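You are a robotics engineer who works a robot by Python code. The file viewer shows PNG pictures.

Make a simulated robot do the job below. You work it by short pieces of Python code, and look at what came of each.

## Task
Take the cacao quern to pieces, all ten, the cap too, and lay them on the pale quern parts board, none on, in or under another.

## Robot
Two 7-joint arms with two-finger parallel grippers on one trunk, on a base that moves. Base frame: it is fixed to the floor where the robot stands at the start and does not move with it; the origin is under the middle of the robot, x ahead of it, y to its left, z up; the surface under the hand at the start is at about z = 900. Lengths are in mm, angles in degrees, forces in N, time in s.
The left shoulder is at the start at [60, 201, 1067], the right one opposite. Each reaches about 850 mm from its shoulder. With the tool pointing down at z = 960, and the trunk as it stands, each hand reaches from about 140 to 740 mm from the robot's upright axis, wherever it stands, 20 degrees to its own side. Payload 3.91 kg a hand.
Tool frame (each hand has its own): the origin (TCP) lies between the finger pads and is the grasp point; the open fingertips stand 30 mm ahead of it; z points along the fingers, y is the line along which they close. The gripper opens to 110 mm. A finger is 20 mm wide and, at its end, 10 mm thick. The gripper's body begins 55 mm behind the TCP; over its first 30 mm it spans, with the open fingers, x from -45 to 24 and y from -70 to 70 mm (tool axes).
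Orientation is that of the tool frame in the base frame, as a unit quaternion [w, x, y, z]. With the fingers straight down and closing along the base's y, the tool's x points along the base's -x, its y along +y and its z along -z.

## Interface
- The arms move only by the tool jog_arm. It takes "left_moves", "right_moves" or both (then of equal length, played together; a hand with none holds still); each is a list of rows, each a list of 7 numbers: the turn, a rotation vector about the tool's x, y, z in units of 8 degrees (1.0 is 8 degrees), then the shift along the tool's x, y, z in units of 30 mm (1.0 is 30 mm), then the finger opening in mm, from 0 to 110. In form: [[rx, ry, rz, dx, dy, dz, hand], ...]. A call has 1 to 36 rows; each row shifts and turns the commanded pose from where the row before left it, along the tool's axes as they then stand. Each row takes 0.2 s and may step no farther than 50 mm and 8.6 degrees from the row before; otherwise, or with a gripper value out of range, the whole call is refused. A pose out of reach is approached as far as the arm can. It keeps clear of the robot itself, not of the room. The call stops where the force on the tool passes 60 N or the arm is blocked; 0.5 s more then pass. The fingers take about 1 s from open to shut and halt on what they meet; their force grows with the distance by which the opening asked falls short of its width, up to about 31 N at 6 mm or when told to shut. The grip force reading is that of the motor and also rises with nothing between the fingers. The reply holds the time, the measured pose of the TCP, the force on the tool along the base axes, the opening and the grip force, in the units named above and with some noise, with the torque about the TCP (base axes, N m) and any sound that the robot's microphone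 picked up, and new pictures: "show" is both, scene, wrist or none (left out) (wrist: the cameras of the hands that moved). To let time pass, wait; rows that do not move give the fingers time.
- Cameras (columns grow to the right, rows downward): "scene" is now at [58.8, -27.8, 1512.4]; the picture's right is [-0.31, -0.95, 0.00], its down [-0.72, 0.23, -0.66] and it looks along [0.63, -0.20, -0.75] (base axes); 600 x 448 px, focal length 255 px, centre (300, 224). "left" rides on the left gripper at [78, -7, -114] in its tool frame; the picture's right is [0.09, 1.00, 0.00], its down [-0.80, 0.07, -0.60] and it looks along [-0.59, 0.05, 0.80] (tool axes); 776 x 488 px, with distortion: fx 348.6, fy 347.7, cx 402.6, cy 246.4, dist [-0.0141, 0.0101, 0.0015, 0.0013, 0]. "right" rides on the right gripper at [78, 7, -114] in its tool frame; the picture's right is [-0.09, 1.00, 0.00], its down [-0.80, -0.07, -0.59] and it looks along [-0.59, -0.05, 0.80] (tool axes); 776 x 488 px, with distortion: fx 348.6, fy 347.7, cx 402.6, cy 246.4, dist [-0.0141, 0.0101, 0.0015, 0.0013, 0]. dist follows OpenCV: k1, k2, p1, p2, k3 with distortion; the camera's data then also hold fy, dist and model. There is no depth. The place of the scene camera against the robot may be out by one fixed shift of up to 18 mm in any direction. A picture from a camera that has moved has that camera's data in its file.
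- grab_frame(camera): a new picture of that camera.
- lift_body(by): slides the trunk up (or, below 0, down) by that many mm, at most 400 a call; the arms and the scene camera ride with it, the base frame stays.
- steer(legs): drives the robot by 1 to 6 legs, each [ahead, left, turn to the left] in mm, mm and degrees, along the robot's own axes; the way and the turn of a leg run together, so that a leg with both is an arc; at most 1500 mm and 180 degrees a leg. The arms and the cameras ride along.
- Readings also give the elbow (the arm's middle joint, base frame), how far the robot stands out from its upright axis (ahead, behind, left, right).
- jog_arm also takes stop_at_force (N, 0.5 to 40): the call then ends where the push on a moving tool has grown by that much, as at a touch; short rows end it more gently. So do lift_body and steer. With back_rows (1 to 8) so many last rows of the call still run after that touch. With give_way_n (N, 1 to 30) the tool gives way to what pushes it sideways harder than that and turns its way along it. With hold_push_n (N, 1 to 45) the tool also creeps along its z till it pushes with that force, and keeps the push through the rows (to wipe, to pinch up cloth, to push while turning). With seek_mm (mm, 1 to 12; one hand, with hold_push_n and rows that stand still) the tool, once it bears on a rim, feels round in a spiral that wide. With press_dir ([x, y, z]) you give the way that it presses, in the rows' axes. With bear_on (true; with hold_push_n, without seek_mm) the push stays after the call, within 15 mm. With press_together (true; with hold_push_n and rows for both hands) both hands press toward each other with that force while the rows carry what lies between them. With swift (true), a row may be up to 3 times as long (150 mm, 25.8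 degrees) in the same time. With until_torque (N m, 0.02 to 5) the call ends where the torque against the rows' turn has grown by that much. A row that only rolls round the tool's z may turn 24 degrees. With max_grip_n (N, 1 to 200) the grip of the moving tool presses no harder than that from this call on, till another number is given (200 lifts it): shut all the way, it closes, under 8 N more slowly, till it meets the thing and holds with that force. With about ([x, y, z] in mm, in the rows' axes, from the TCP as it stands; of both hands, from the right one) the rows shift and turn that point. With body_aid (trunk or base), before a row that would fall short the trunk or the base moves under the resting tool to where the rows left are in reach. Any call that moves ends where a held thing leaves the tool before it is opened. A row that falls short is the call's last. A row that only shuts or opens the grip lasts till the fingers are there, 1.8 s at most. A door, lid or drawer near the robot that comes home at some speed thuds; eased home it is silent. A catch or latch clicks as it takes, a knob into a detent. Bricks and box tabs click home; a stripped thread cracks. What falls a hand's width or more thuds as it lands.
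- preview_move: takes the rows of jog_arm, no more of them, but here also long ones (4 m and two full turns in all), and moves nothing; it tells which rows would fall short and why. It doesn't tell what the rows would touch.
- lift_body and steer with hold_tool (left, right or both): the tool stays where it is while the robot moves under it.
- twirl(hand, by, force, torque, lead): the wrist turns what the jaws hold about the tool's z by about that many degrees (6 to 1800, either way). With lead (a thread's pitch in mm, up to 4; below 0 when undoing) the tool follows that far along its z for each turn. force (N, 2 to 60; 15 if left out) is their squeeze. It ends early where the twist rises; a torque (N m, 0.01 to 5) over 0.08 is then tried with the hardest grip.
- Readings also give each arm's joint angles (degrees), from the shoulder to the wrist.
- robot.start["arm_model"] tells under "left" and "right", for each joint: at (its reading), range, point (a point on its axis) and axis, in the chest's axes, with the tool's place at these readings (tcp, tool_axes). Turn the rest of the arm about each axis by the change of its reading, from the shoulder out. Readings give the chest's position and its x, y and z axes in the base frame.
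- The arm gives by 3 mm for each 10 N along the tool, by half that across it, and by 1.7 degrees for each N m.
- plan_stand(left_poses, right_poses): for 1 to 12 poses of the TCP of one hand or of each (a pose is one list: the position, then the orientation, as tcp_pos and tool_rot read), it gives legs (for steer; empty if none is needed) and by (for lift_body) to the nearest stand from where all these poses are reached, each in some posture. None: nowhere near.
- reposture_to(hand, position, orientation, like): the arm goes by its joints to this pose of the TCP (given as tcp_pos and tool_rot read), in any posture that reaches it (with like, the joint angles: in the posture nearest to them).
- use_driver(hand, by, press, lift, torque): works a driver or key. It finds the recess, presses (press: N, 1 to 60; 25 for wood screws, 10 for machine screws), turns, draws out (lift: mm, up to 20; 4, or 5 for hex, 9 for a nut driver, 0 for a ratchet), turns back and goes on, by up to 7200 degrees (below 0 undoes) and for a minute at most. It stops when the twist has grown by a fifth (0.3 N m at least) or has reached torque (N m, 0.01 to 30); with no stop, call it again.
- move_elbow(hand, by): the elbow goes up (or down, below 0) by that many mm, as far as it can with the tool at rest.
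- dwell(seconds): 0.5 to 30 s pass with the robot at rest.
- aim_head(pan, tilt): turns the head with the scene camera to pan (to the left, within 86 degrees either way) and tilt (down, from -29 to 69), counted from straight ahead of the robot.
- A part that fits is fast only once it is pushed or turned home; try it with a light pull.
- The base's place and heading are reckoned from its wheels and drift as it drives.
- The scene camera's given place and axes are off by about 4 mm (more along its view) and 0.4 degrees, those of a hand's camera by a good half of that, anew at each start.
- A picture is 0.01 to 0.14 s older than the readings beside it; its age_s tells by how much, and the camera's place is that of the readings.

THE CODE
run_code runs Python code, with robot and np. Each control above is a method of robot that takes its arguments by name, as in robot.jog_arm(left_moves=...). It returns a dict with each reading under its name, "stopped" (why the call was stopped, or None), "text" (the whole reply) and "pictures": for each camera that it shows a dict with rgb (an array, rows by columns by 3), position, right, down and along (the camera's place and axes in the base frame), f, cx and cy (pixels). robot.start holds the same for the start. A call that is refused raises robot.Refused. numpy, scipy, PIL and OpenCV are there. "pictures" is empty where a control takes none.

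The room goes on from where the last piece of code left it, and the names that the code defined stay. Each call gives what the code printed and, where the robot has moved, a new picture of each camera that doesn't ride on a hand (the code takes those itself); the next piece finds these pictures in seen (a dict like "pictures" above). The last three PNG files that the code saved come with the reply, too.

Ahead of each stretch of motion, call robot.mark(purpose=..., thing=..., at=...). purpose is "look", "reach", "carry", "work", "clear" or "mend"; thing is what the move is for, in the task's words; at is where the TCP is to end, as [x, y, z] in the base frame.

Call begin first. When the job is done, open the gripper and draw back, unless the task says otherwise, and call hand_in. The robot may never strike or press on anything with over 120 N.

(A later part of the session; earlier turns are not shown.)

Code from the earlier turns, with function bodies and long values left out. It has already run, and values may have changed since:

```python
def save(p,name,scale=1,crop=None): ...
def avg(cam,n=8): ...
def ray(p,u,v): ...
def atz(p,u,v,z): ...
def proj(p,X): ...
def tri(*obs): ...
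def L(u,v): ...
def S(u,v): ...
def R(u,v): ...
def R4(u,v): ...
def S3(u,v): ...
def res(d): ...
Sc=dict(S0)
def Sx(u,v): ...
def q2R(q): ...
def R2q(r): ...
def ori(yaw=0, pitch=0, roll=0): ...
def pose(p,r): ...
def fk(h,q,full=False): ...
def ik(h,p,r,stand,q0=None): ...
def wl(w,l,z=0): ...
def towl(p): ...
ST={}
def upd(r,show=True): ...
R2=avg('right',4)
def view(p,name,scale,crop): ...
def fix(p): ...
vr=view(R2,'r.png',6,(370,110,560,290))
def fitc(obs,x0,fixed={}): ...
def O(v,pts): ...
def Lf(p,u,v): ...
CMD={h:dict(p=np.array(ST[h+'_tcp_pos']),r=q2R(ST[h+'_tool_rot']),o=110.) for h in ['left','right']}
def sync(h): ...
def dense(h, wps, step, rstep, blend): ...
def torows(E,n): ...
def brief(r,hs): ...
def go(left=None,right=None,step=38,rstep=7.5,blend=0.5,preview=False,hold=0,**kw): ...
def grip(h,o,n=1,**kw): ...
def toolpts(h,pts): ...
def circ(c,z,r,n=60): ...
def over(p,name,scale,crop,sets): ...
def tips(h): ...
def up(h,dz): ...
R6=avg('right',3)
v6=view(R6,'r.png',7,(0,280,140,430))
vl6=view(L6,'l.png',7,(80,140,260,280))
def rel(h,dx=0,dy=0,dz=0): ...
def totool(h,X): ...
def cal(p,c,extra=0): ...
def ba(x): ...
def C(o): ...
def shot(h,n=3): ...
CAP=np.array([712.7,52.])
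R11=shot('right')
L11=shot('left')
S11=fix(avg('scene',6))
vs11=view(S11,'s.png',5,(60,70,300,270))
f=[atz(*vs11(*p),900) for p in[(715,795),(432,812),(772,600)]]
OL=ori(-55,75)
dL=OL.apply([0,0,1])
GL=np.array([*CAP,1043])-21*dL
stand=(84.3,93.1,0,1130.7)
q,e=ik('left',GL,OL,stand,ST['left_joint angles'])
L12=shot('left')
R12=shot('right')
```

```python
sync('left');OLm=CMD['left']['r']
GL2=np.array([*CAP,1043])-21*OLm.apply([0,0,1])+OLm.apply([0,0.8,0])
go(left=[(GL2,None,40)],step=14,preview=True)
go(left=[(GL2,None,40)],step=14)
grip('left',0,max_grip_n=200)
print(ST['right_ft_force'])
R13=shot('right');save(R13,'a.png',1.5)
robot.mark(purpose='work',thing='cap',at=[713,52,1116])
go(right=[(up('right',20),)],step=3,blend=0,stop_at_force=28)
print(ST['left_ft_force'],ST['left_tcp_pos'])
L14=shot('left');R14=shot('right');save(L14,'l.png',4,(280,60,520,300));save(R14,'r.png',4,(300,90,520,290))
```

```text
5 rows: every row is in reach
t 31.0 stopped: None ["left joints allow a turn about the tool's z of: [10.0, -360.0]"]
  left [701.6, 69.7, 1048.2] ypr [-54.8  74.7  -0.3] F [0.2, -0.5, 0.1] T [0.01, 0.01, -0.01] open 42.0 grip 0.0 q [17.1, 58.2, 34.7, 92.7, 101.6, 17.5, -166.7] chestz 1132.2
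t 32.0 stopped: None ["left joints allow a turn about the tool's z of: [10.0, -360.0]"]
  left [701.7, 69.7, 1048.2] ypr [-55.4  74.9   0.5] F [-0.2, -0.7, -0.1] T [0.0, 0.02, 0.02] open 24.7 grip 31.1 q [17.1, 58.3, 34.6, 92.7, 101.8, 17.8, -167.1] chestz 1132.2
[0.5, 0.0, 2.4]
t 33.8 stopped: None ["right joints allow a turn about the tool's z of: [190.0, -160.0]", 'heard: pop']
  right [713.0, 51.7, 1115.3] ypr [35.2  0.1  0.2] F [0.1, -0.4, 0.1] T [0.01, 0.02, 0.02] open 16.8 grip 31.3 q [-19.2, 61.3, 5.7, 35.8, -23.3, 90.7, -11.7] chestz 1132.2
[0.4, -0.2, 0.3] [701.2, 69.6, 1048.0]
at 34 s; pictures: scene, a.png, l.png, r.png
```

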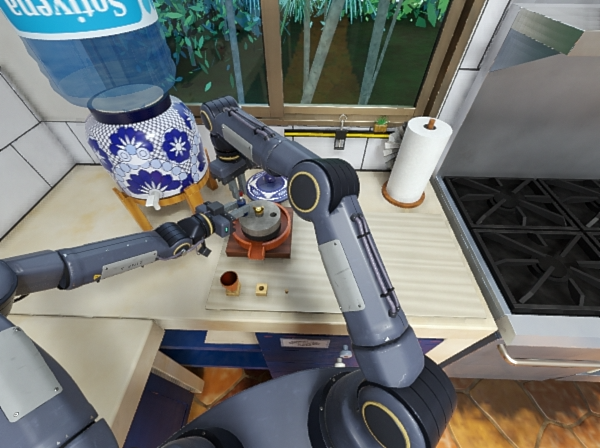

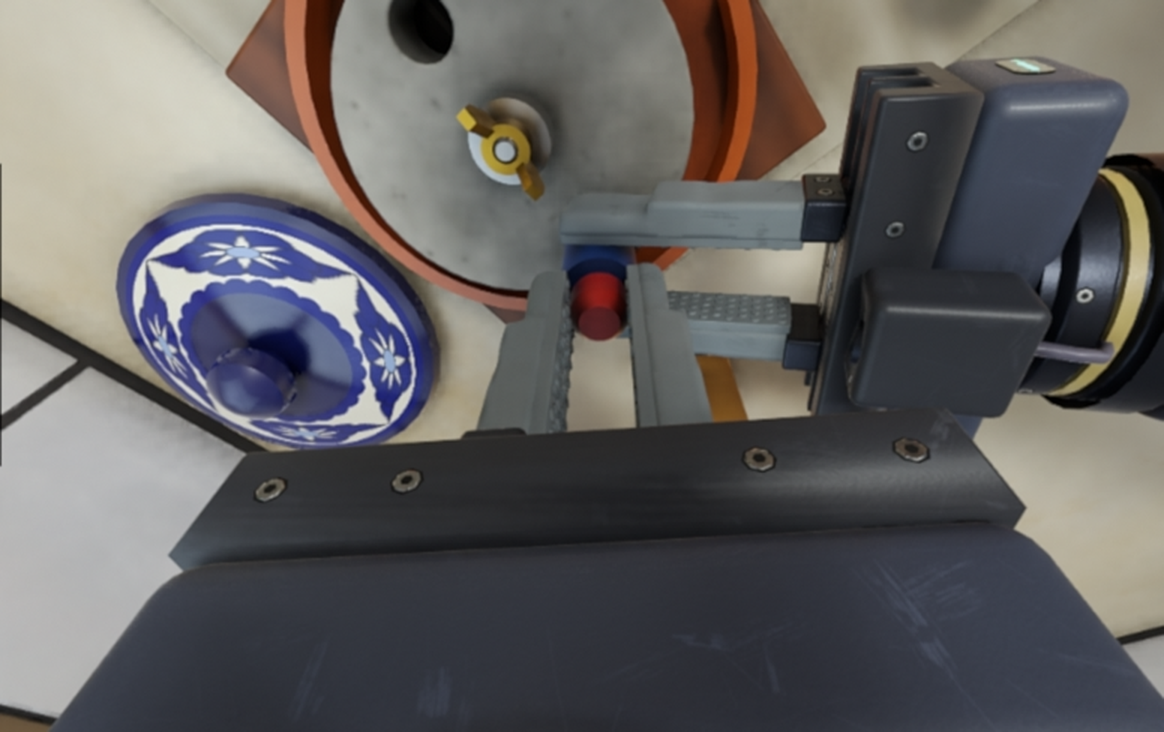

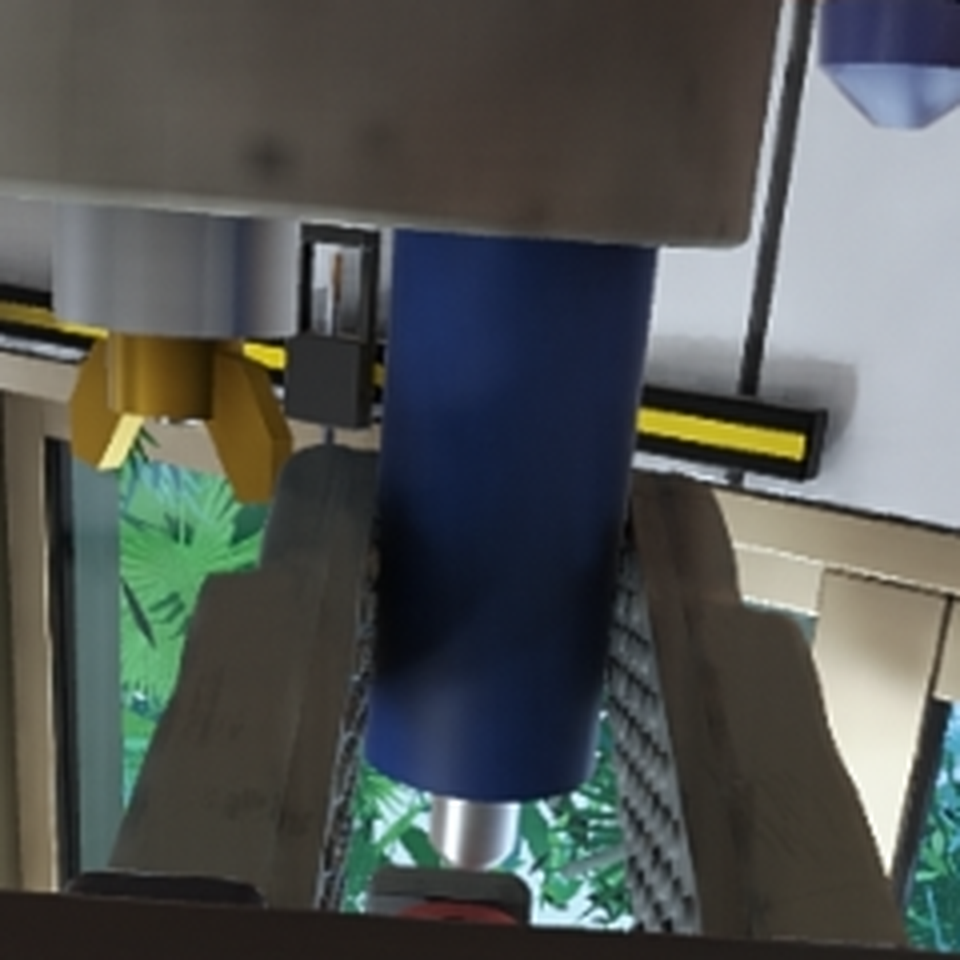

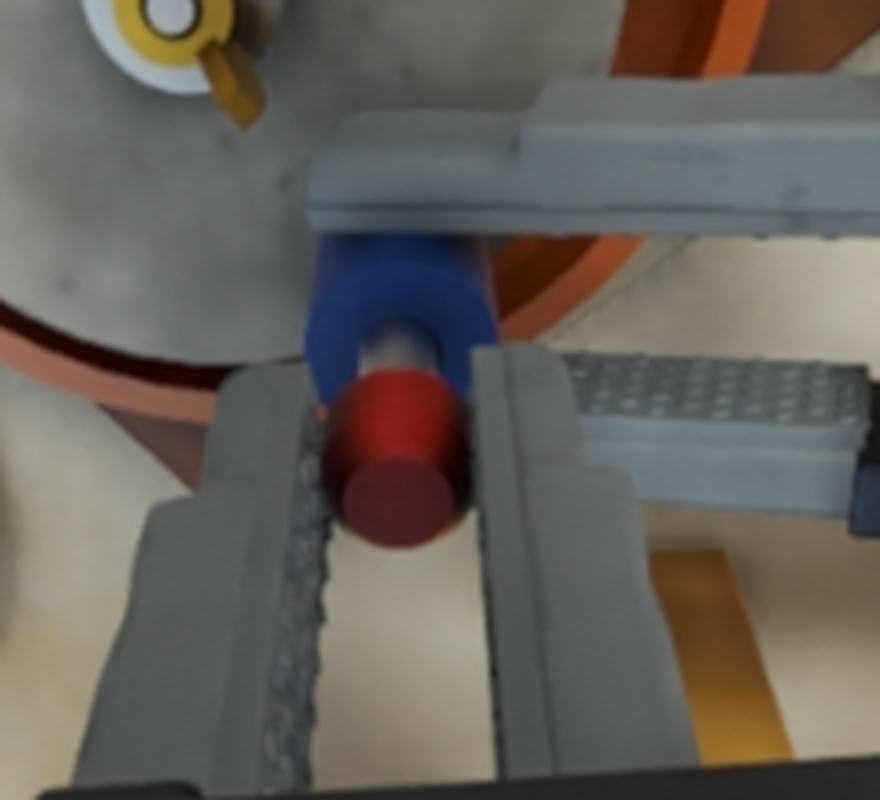

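```python
robot.mark(purpose='clear',thing='handle grip of the quern',at=[667,118,1064])
grip('left',42)
PC=wl(503,178)
robot.mark(purpose='carry',thing='cap',at=[float(PC[0]),float(PC[1]),938])
sync('right')
go(right=[([660,30,1115],),(PC+[15,5,1030],),(PC+[0,0,950],)],left=[(rel('left',0,0,-62),)])
R15=shot('right');save(R15,'r.png',1.5)
go(right=[(up('right',-18),)],step=3,blend=0,stop_at_force=3.5)
R16=shot('right');save(R16,'a.png',4,(300,90,520,290))
```

```text
t 34.6 stopped: None ["left joints allow a turn about the tool's z of: [10.0, -360.0]"]
  left [701.4, 69.6, 1048.4] ypr [-54.9  75.   -0.1] F [-0.3, 0.0, 0.3] T [0.0, -0.02, 0.0] open 42.3 grip 0.1 q [17.1, 58.2, 34.6, 92.8, 101.9, 17.8, -167.1] chestz 1132.2
t 37.8 stopped: None ["left joints allow a turn about the tool's z of: [10.0, -360.0]", "right joints allow a turn about the tool's z of: [240.0, -200.0]"]
  left [667.4, 119.8, 1064.4] ypr [-55.2  74.8   0.1] F [0.8, 0.1, 0.0] T [-0.03, 0.0, 0.02] open 42.3 grip 0.0 q [21.2, 48.6, 30.6, 102.1, 98.7, 24.3, -162.0] chestz 1133.0
  right [533.8, -1.8, 951.9] ypr [35.2  0.1  0.2] F [-1.2, 0.2, -0.7] T [-0.06, 0.01, -0.02] open 16.8 grip 30.4 q [-14.0, 42.8, 1.9, 103.3, -30.5, 43.5, 4.4] chestz 1133.0
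t 39.4 stopped: stopped in row 5 (right hand): the force on the tool changed by as much as was asked; the commanded pose now lies on the row's line, as far along as the tool got ["right joints allow a turn about the tool's z of: [240.0, -200.0]", "stopped in row 5 (right hand): the force on the tool changed by as much as was asked; the commanded pose now lies on the row's line, as far along as the tool got"]
  right [532.9, -3.3, 942.3] ypr [35.2  0.   0.1] F [0.4, -1.5, 1.6] T [-0.06, 0.03, 0.0] open 16.8 grip 31.3 q [-14.1, 44.0, 1.4, 103.6, -31.0, 42.0, 5.0] chestz 1133.0
at 39 s; pictures: scene, r.png, a.png
```

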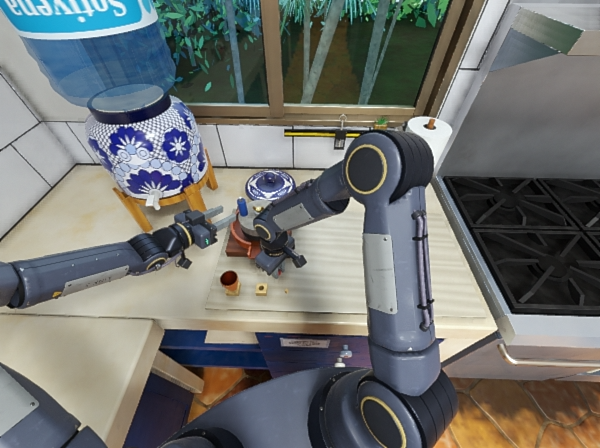

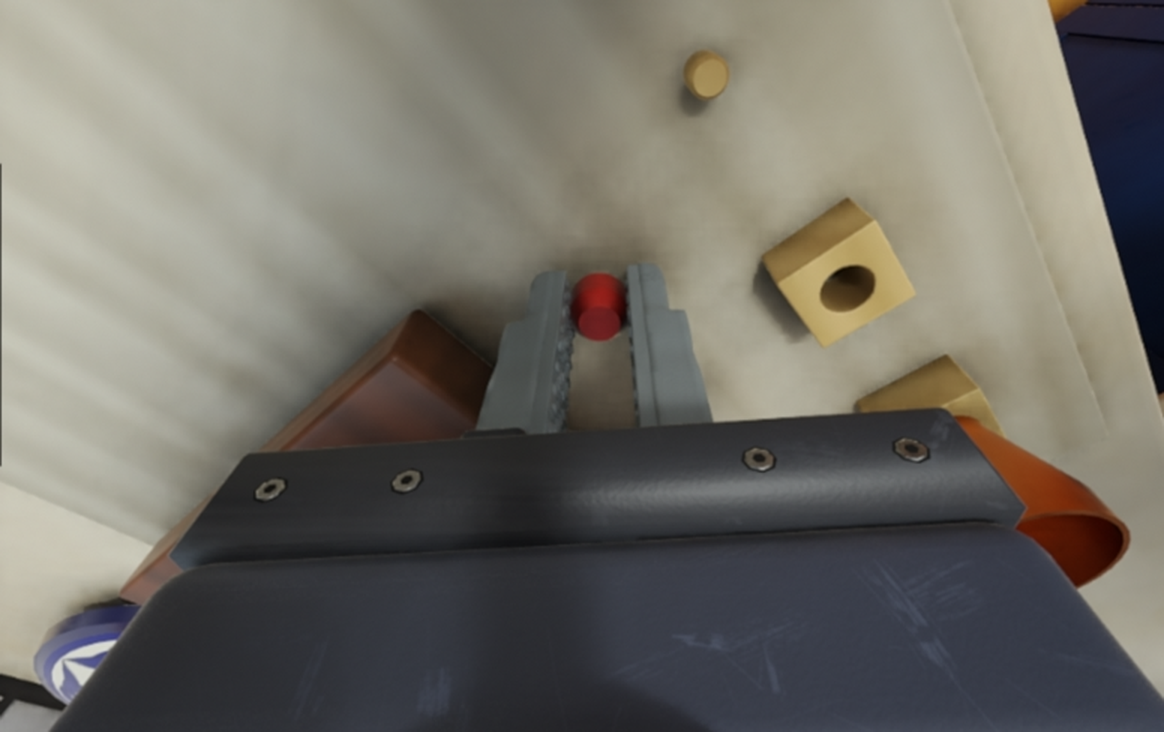

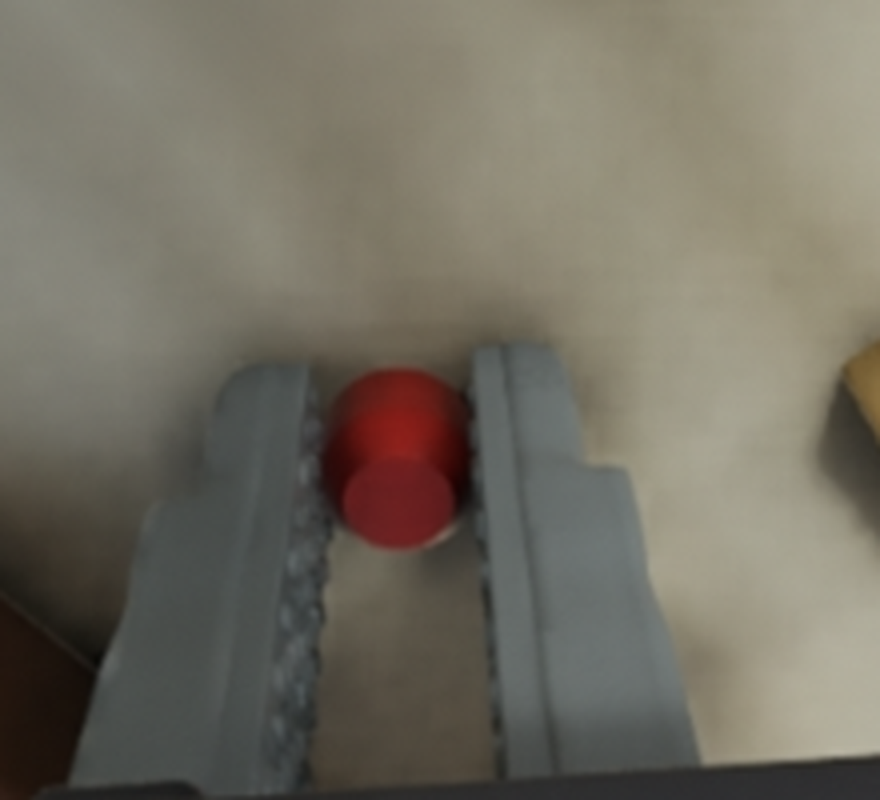

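```python
def zat(o,xy):
    a,d=ray(*o);t=np.dot(np.array(xy[:2])-a[:2],d[:2])/np.dot(d[:2],d[:2]);return (a+t*d).round(1)
top=atz(*Lf(R15,779,286),930.8);zb=zat(Lf(R15,762,260),top);print(top,zb)
top=atz(*Lf(R15,392,356),940.7);print(top,zat(Lf(R15,417,310),top))
print('small',atz(*Lf(R15,848,289),930.8),tri(Lf(R15,848,289),C(Lf(R6,453.5,54))))
if zb[2]>908:
    robot.mark(purpose='clear',thing='cap',at=[533,-3,1000])
    grip('right',32)
    robot.mark(purpose='reach',thing='handle grip of the quern',at=[713,52,1068])
    go(right=[(up('right',85),),([610,22,1110],None,42),([*CAP,1132],),([*CAP,1100],)])
    R17=shot('right');L17=shot('left')
    v17=over(R17,'r.png',4,(300,90,520,290),[tips('right'),circ(CAP,1063.6,12.7,30)]);save(L17,'l.png',1.5)
```

```text
[501.14580319  37.73023467 930.8       ] [501.6  37.5 912.6]
[573.15611757 -50.95087316 940.7       ] [573.1 -51.2 914.1]
small [491.76827316  55.72079753 930.8       ] (array([490.8,  55.4, 931.1]), [0.9, 0.9])
t 40.0 stopped: None ["right joints allow a turn about the tool's z of: [240.0, -200.0]"]
  right [532.9, -2.0, 941.8] ypr [35.2 -0.1  0.1] F [-0.3, 0.5, -0.8] T [-0.02, 0.01, -0.01] open 31.5 grip 0.0 q [-14.1, 44.1, 1.4, 103.3, -30.9, 42.3, 4.9] chestz 1133.0
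t 42.9 stopped: None ["right joints allow a turn about the tool's z of: [190.0, -170.0]"]
  right [713.2, 53.4, 1101.5] ypr [35.2  0.   0.1] F [0.2, -0.6, 1.0] T [0.02, 0.04, -0.01] open 40.1 grip 0.0 q [-18.7, 61.8, 5.7, 37.5, -23.5, 88.6, -11.3] chestz 1133.0
at 43 s; pictures: scene, r.png, l.png
```

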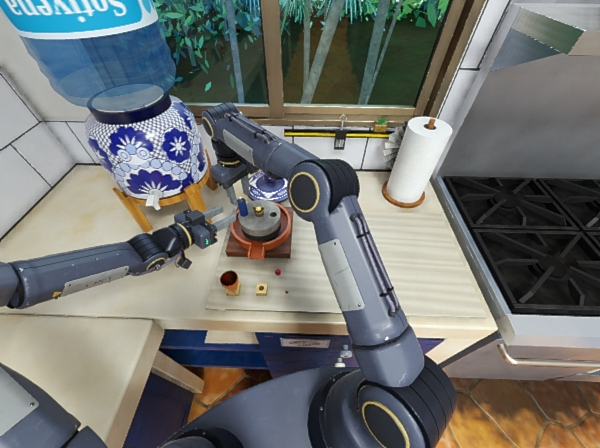

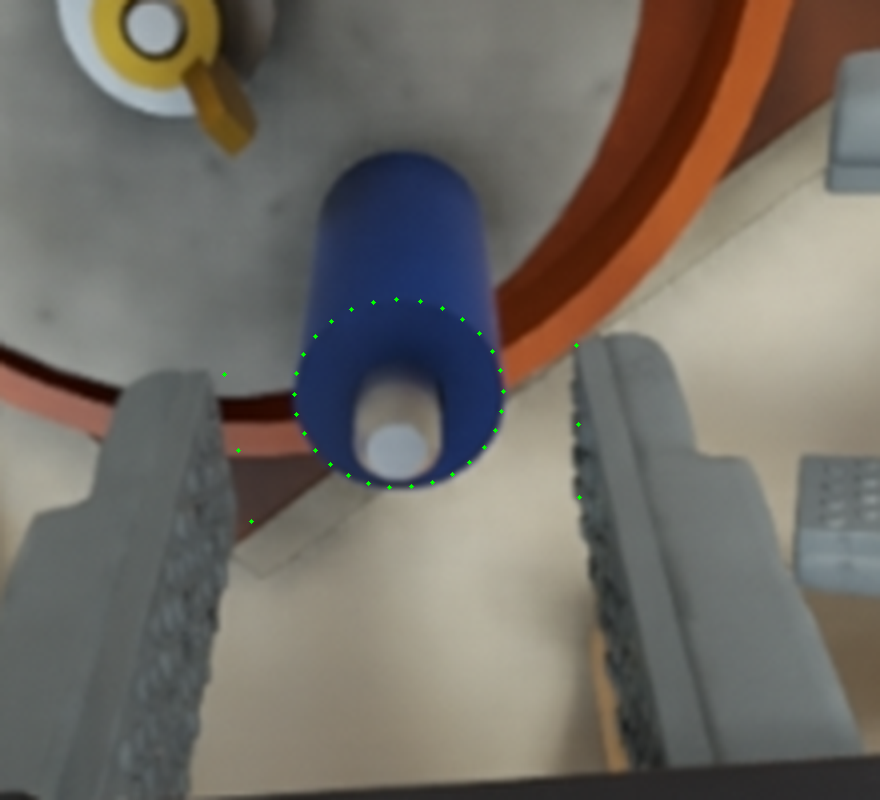

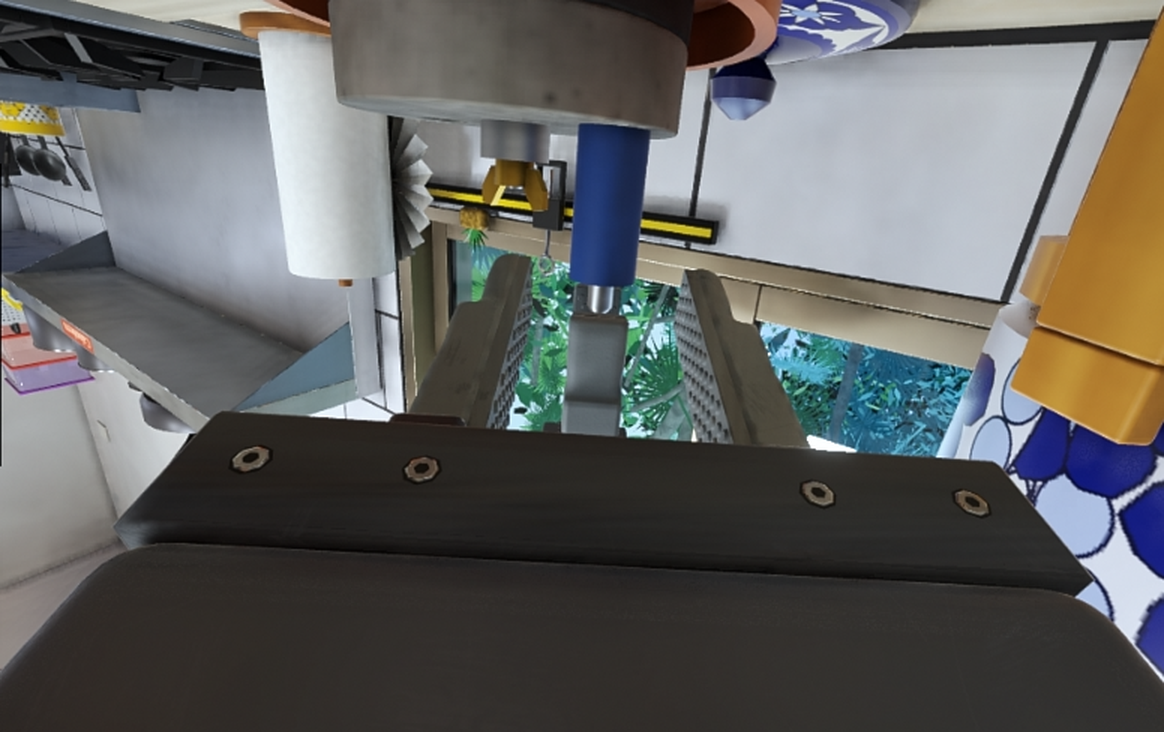

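```python
sync('right')
go(right=[([*CAP+[0,0.4],1070],None,36)],step=18)
grip('right',0)
robot.mark(purpose='carry',thing='handle grip of the quern',at=[713,52,1106])
go(right=[(up('right',36),)],step=5,blend=0,stop_at_force=15)
R18=shot('right');L18=shot('left')
v18=view(R18,'r.png',4,(300,60,520,290));vl18=view(L18,'l.png',4,(280,50,520,290))
```

```text
t 44.0 stopped: None ["right joints allow a turn about the tool's z of: [200.0, -170.0]"]
  right [713.8, 50.2, 1070.8] ypr [35.2 -0.1  0.1] F [0.4, -1.3, -0.6] T [-0.04, -0.01, 0.05] open 37.0 grip 0.1 q [-17.4, 62.3, 5.4, 42.0, -23.6, 83.5, -10.7] chestz 1133.0
t 45.2 stopped: None ["right joints allow a turn about the tool's z of: [200.0, -170.0]"]
  right [714.7, 51.0, 1070.0] ypr [35.2 -0.1  0.1] F [-0.2, 0.4, 0.7] T [0.02, -0.04, 0.01] open 24.4 grip 30.7 q [-17.5, 62.5, 5.4, 41.6, -23.6, 83.8, -10.7] chestz 1133.0
t 48.0 stopped: None ["right joints allow a turn about the tool's z of: [190.0, -170.0]"]
  right [712.7, 50.6, 1103.9] ypr [35.2 -0.1  0.1] F [-0.3, 0.3, 0.1] T [0.02, 0.03, 0.02] open 24.4 grip 30.6 q [-18.7, 61.4, 5.4, 37.4, -23.3, 89.1, -11.6] chestz 1133.0
at 48 s; pictures: scene, r.png, l.png
```

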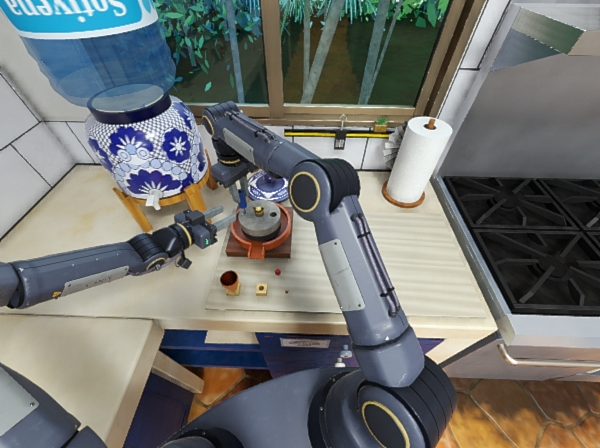

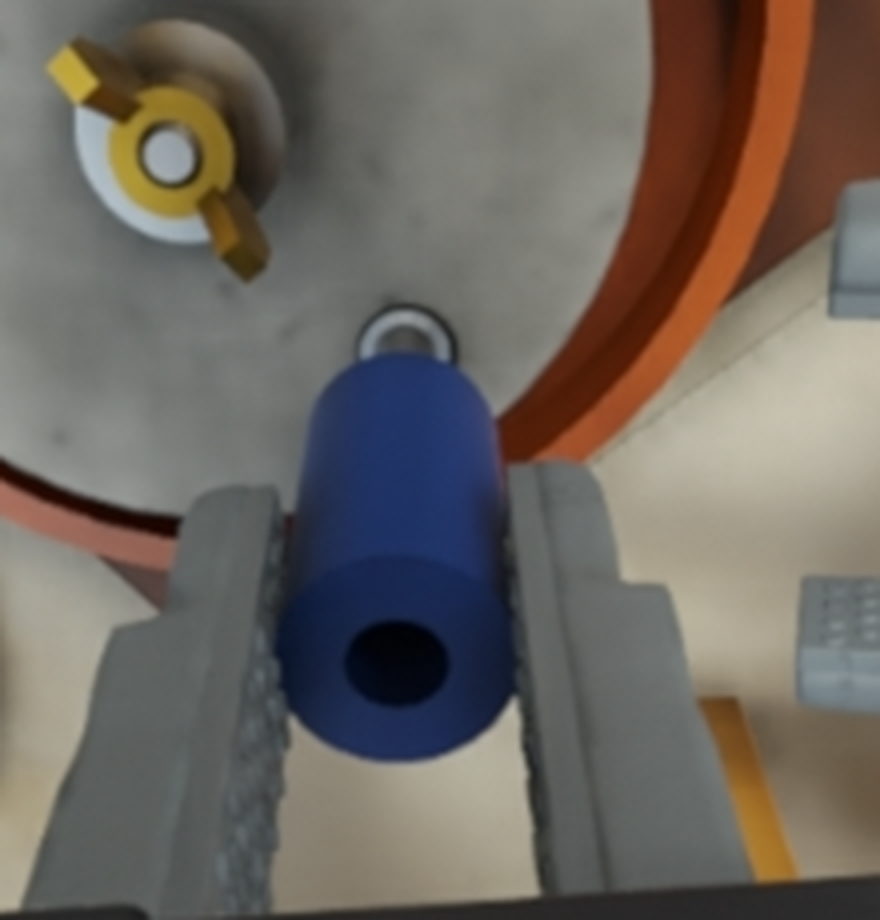

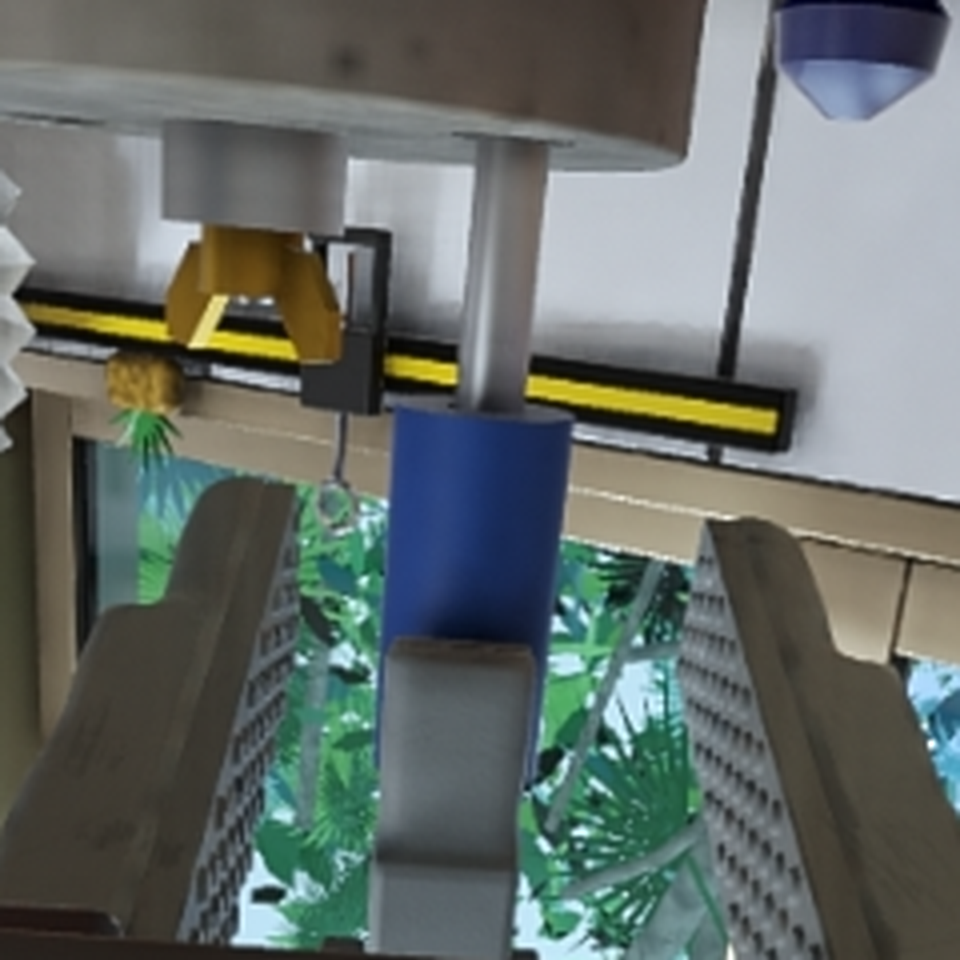

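```python
PS=wl(428,92)
robot.mark(purpose='carry',thing='handle grip of the quern',at=[float(PS[0]),float(PS[1]),975])
sync('right')
w=[([713,51.3,1156],None,None,14),([660,28,1156],),(PS+[25,10,1040],),(PS+[0,0,982],)]
go(right=w,preview=True)
go(right=w)
go(right=[(up('right',-14),)],step=3,blend=0,stop_at_force=3.5)
R19=shot('right');save(R19,'r.png',1.5);L19=shot('left');save(L19,'l.png',1.5)
```

```text
16 rows: every row is in reach
t 52.0 stopped: None ["right joints allow a turn about the tool's z of: [260.0, -210.0]"]
  right [433.8, -57.1, 981.2] ypr [35.2 -0.   0.3] F [-0.5, 0.4, -0.4] T [0.02, 0.03, 0.01] open 24.4 grip 31.2 q [-13.4, 24.9, -0.5, 125.4, -31.6, 38.8, 4.2] chestz 1133.0
t 53.5 stopped: stopped in row 5 (right hand): the force on the tool changed by as much as was asked; the commanded pose now lies on the row's line, as far along as the tool got ["right joints allow a turn about the tool's z of: [260.0, -200.0]", "stopped in row 5 (right hand): the force on the tool changed by as much as was asked; the commanded pose now lies on the row's line, as far along as the tool got"]
  right [433.6, -57.5, 973.3] ypr [35.2 -0.1  0.1] F [-0.4, 0.1, -0.4] T [-0.03, 0.01, 0.02] open 24.4 grip 31.0 q [-13.6, 26.4, -1.2, 125.7, -32.7, 37.0, 5.2] chestz 1133.0
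at 54 s; pictures: scene, r.png, l.png
```

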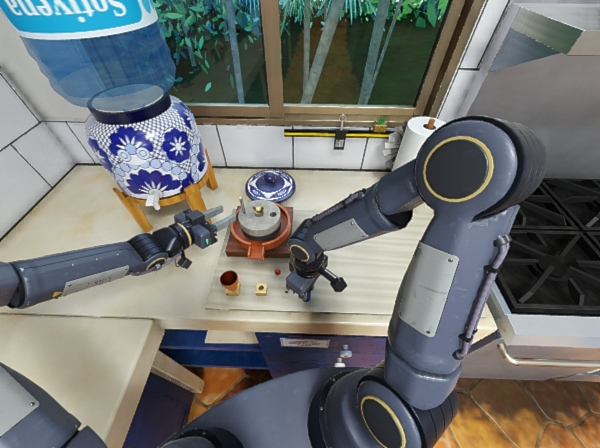

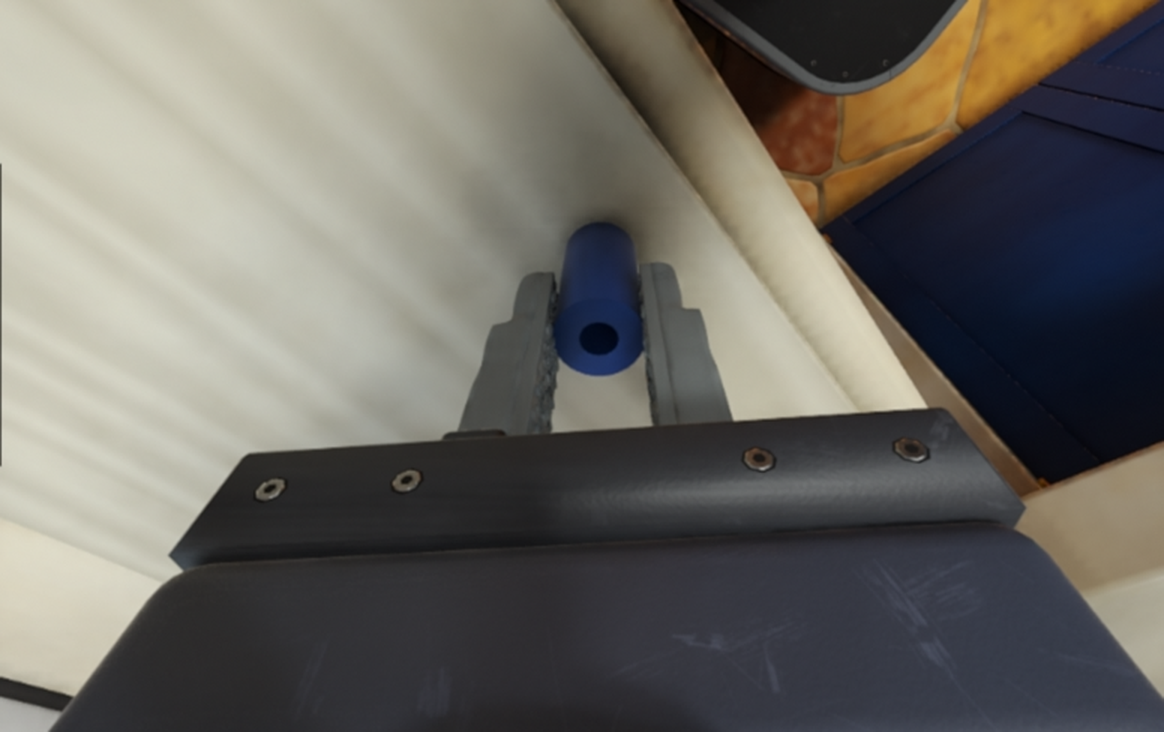

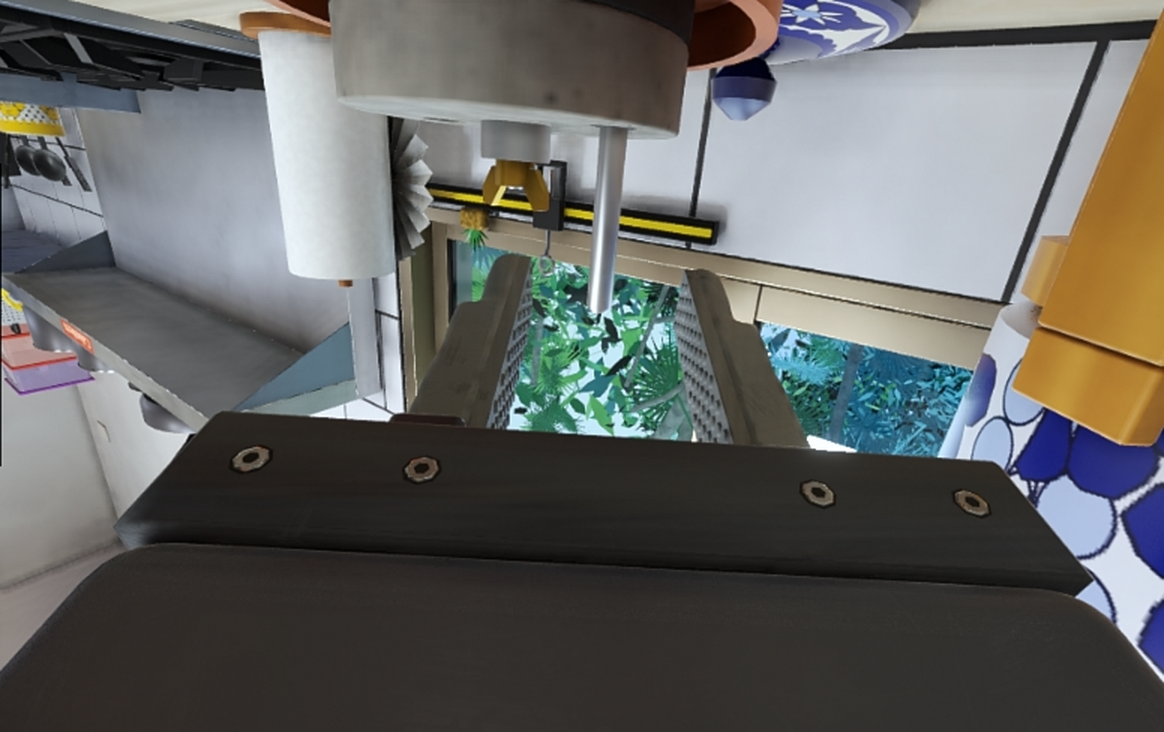

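```python
robot.mark(purpose='clear',thing='handle grip of the quern',at=[434,-57,1020])
grip('right',38)
robot.mark(purpose='reach',thing='handle pin of the quern',at=[713,52,1076])
go(right=[(up('right',60),),([600,8,1120],None,32),([*CAP,1140],None,28),([*CAP,1076],None,None,22)])
R20=shot('right');save(R20,'a.png',4,(300,60,520,290))
grip('right',0)
robot.mark(purpose='carry',thing='handle pin of the quern',at=[491,55,1003])
go(right=[(up('right',42),)],step=12)
R21=shot('right');L21=shot('left')
v21=view(R21,'r.png',6,(340,90,460,260));vl21=view(L21,'l.png',4,(280,50,520,290))
```

```text
t 54.4 stopped: None ["right joints allow a turn about the tool's z of: [260.0, -200.0]"]
  right [433.4, -57.5, 973.0] ypr [35.2 -0.1  0.1] F [-0.8, -0.5, 0.3] T [-0.03, -0.02, 0.0] open 38.2 grip 0.1 q [-13.6, 26.5, -1.2, 125.7, -32.6, 37.0, 5.2] chestz 1133.0
t 58.5 stopped: None ["right joints allow a turn about the tool's z of: [200.0, -170.0]"]
  right [713.1, 50.9, 1076.5] ypr [35.2  0.2  0.2] F [-0.2, -1.0, 0.0] T [-0.01, 0.01, 0.0] open 27.4 grip 0.1 q [-18.1, 62.0, 4.2, 41.1, -22.5, 84.4, -11.2] chestz 1133.0
t 59.3 stopped: None ["right joints allow a turn about the tool's z of: [200.0, -170.0]"]
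  right [711.8, 51.0, 1076.9] ypr [35.2  0.1  0.2] F [0.6, 0.7, 0.8] T [-0.01, 0.01, -0.01] open 8.7 grip 31.4 q [-18.2, 61.8, 4.2, 41.4, -22.4, 84.4, -11.1] chestz 1133.0
t 61.0 stopped: None ["right joints allow a turn about the tool's z of: [190.0, -160.0]"]
  right [712.8, 51.4, 1119.5] ypr [35.2  0.1  0.2] F [-0.6, 0.7, -0.6] T [0.0, 0.01, -0.03] open 8.7 grip 30.7 q [-19.6, 61.4, 4.2, 34.7, -22.1, 91.4, -12.4] chestz 1133.0
at 61 s; pictures: scene, a.png, r.png, l.png
```

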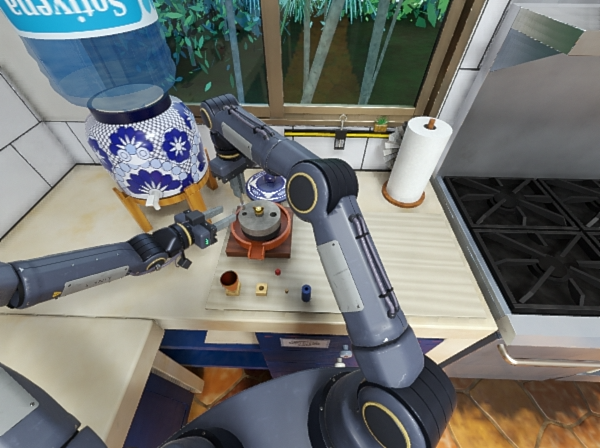

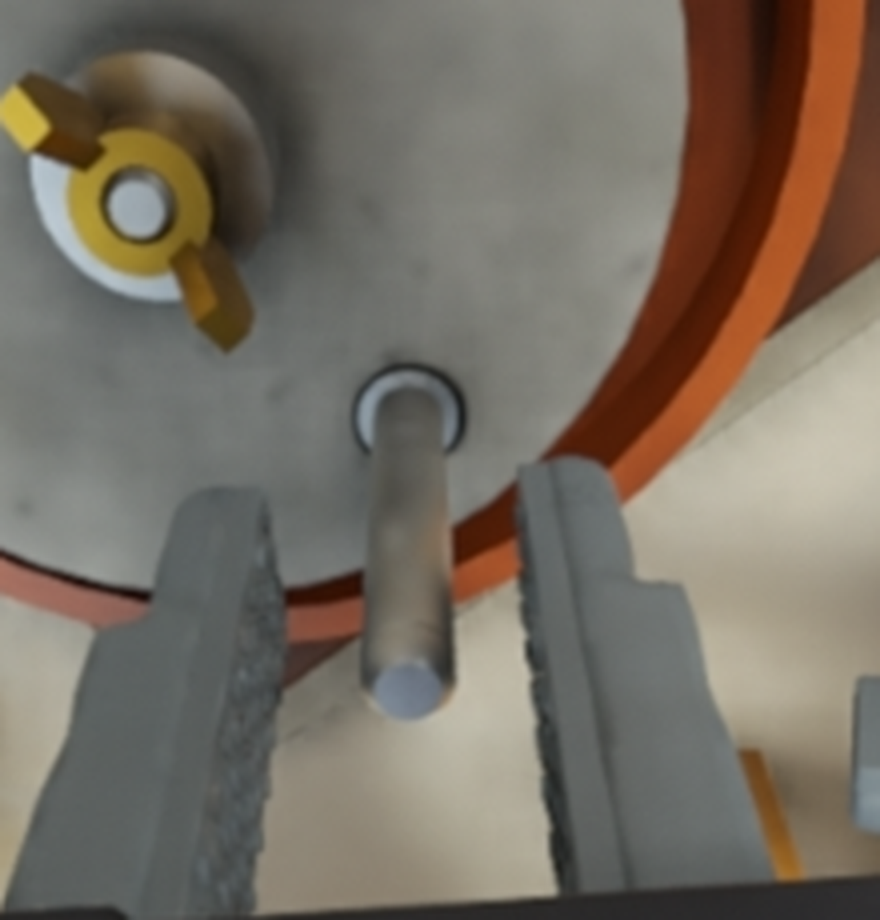

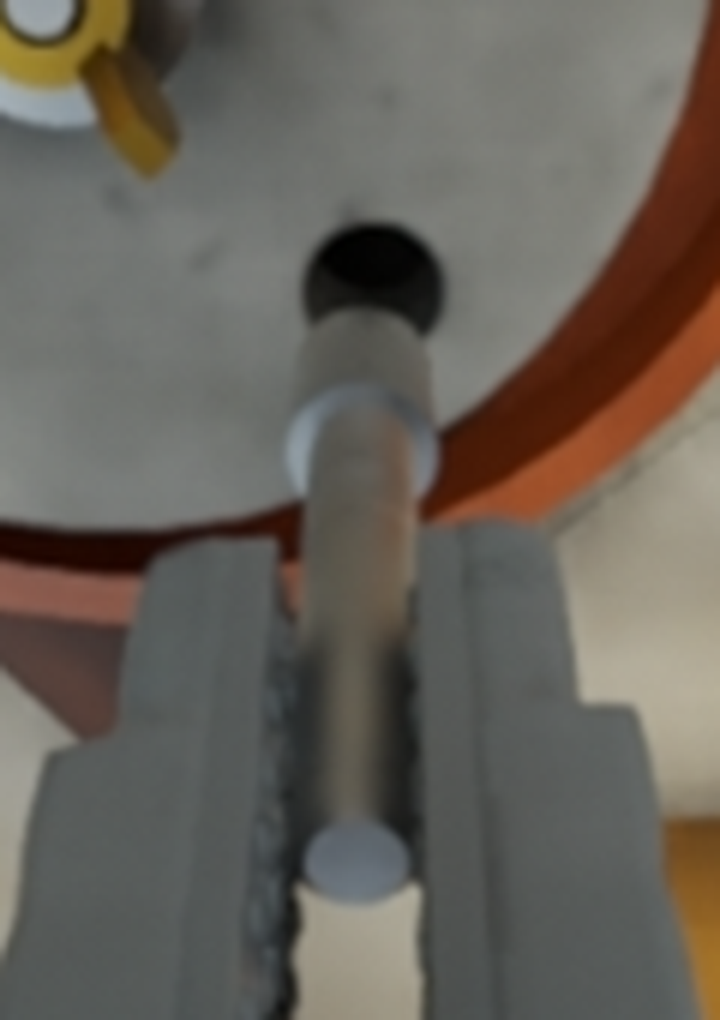

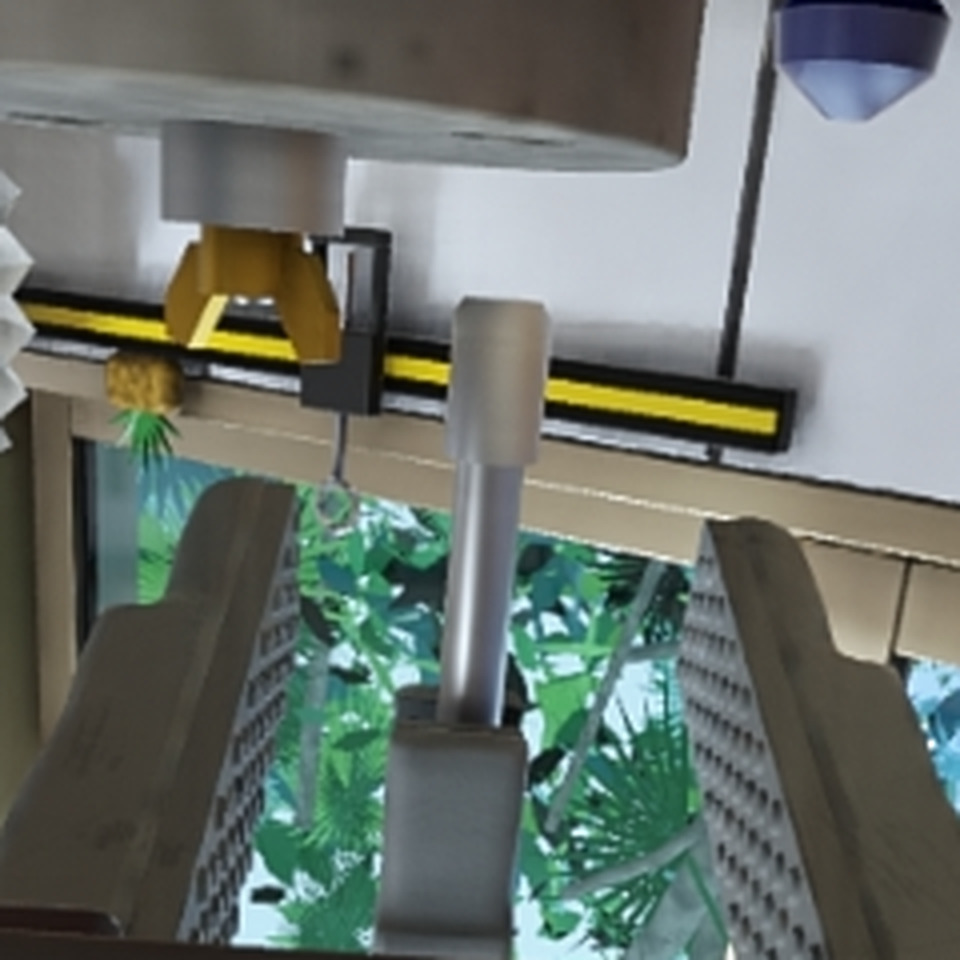

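```python
pinb=zat(vl21(502,298),CAP);print(pinb,totool('right',tri(v21(362,455),vl21(492,460))[0]))
SS=np.array([490.7,55.4])
sync('right')
go(right=[([630,38,1125],),([520,48,1105],),([*SS,1055],),([*SS,1028],None,None,20)])
R22=shot('right');v22=over(R22,'r.png',8,(350,100,450,200),[circ(SS,931,7.7,24)])
```

```text
[ 714.5   53.3 1026.4] [-2.2 -1.2 70.5]
t 63.4 stopped: None ["right joints allow a turn about the tool's z of: [230.0, -210.0]"]
  right [490.3, 55.7, 1026.7] ypr [35.2  0.1  0.2] F [0.6, -0.6, -0.9] T [0.0, 0.02, 0.03] open 8.7 grip 31.2 q [-26.0, 34.8, 3.4, 105.1, -24.6, 52.7, 10.9] chestz 1133.0
at 63 s; pictures: scene, r.png
```

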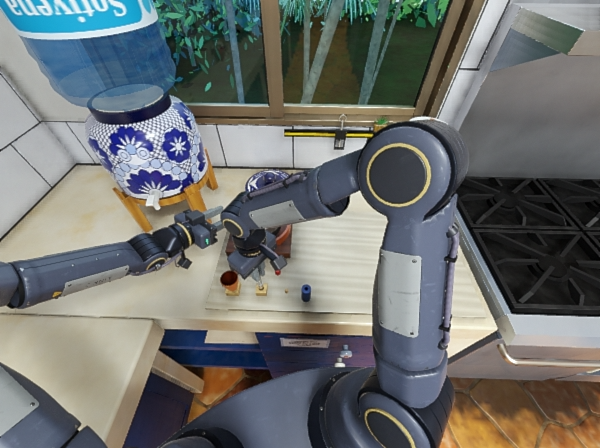

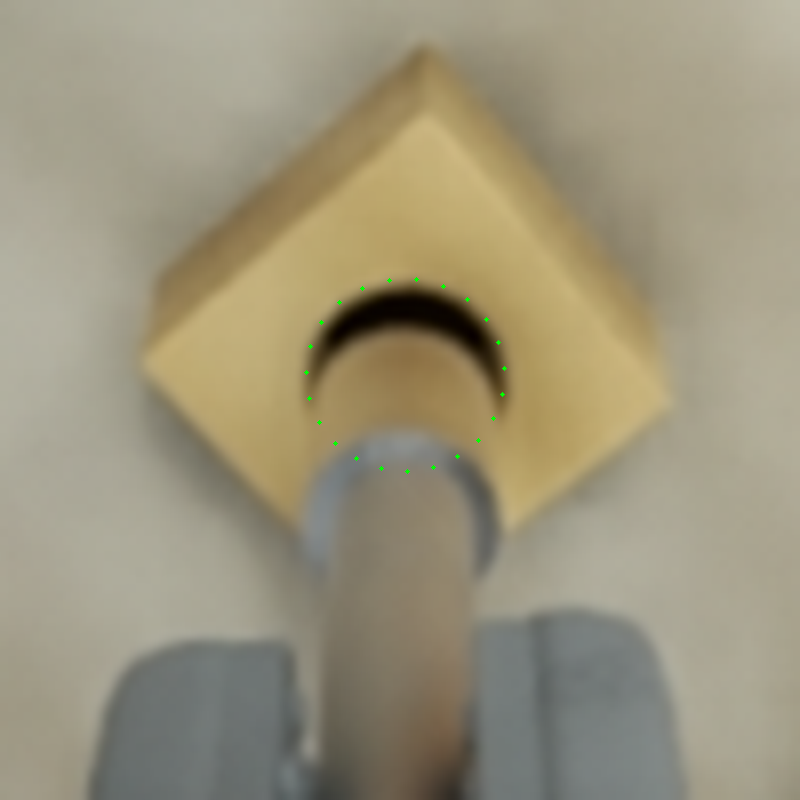

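```python
p=rel('right',0.4,0.3,2)
r=go(right=[(p,),(p+[0,0,-26],)],step=4,blend=0,stop_at_force=5)
R23=shot('right');v23=view(R23,'r.png',6,(340,90,460,220))
```

```text
t 65.7 stopped: stopped in row 8 (right hand): the force on the tool changed by as much as was asked; the commanded pose now lies on the row's line, as far along as the tool got ["right joints allow a turn about the tool's z of: [230.0, -210.0]", "stopped in row 8 (right hand): the force on the tool changed by as much as was asked; the commanded pose now lies on the row's line, as far along as the tool got"]
  right [489.7, 55.8, 1003.6] ypr [35.2  0.1  0.2] F [-0.6, 0.4, -0.3] T [-0.03, 0.04, -0.02] open 8.7 grip 31.0 q [-25.7, 37.3, 2.4, 106.5, -25.8, 48.7, 11.8] chestz 1133.0
at 66 s; pictures: scene, r.png
```

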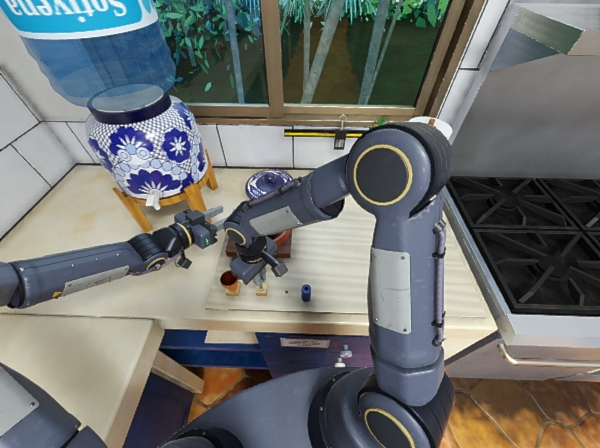

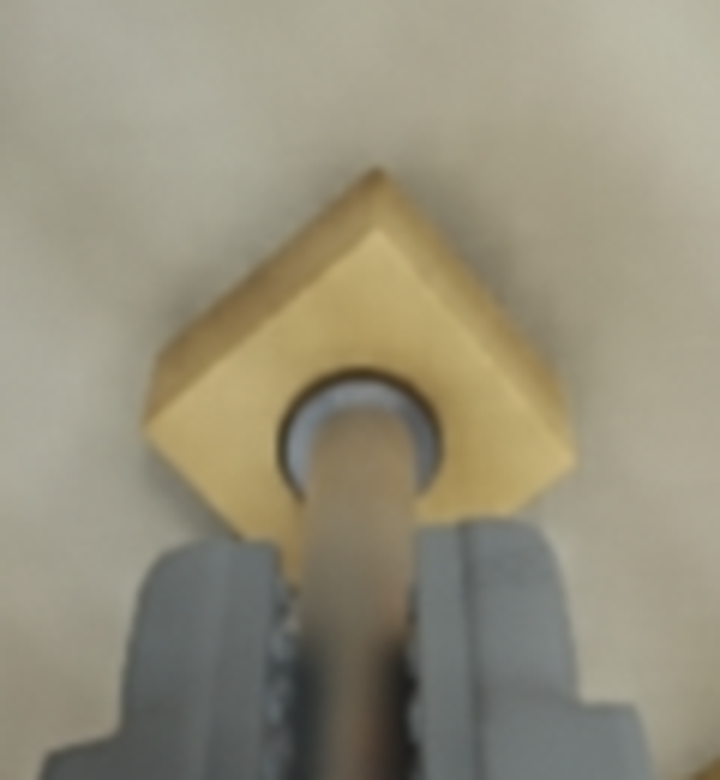

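```python
robot.mark(purpose='clear',thing='handle pin of the quern',at=[490,56,1050])
grip('right',24)
AX=np.array([697.0,8.0])
robot.mark(purpose='reach',thing='wing nut of the quern',at=[697,8,1050])
go(right=[(up('right',55),),([570,20,1105],ori(15),36),([*AX,1110],ori(-21.8),46),([*AX,1078],None,None,22)])
R24=shot('right');L24=shot('left')
v24=over(R24,'r.png',5,(310,100,490,250),[tips('right'),circ(AX,1031.2,8.5,24),toolpts('right',[[0,0,ST['right_tcp_pos'][2]-1031.2]])]);vl24=view(L24,'l.png',4,(230,50,470,290))
```

```text
t 66.7 stopped: None ["right joints allow a turn about the tool's z of: [230.0, -210.0]"]
  right [490.2, 56.0, 1003.7] ypr [35.2  0.   0.1] F [0.1, -0.2, 0.3] T [-0.01, -0.03, -0.03] open 23.8 grip 0.1 q [-25.7, 37.4, 2.4, 106.3, -25.7, 48.8, 11.8] chestz 1133.0
t 69.6 stopped: None ["right joints allow a turn about the tool's z of: [150.0, -230.0]"]
  right [696.5, 7.8, 1078.9] ypr [-22.1   0.2  -0.3] F [1.5, -0.1, -0.8] T [-0.01, -0.01, 0.02] open 46.1 grip 0.0 q [-20.2, 54.9, -8.7, 52.4, -12.9, 78.4, 40.0] chestz 1133.0
at 70 s; pictures: scene, r.png, l.png
```

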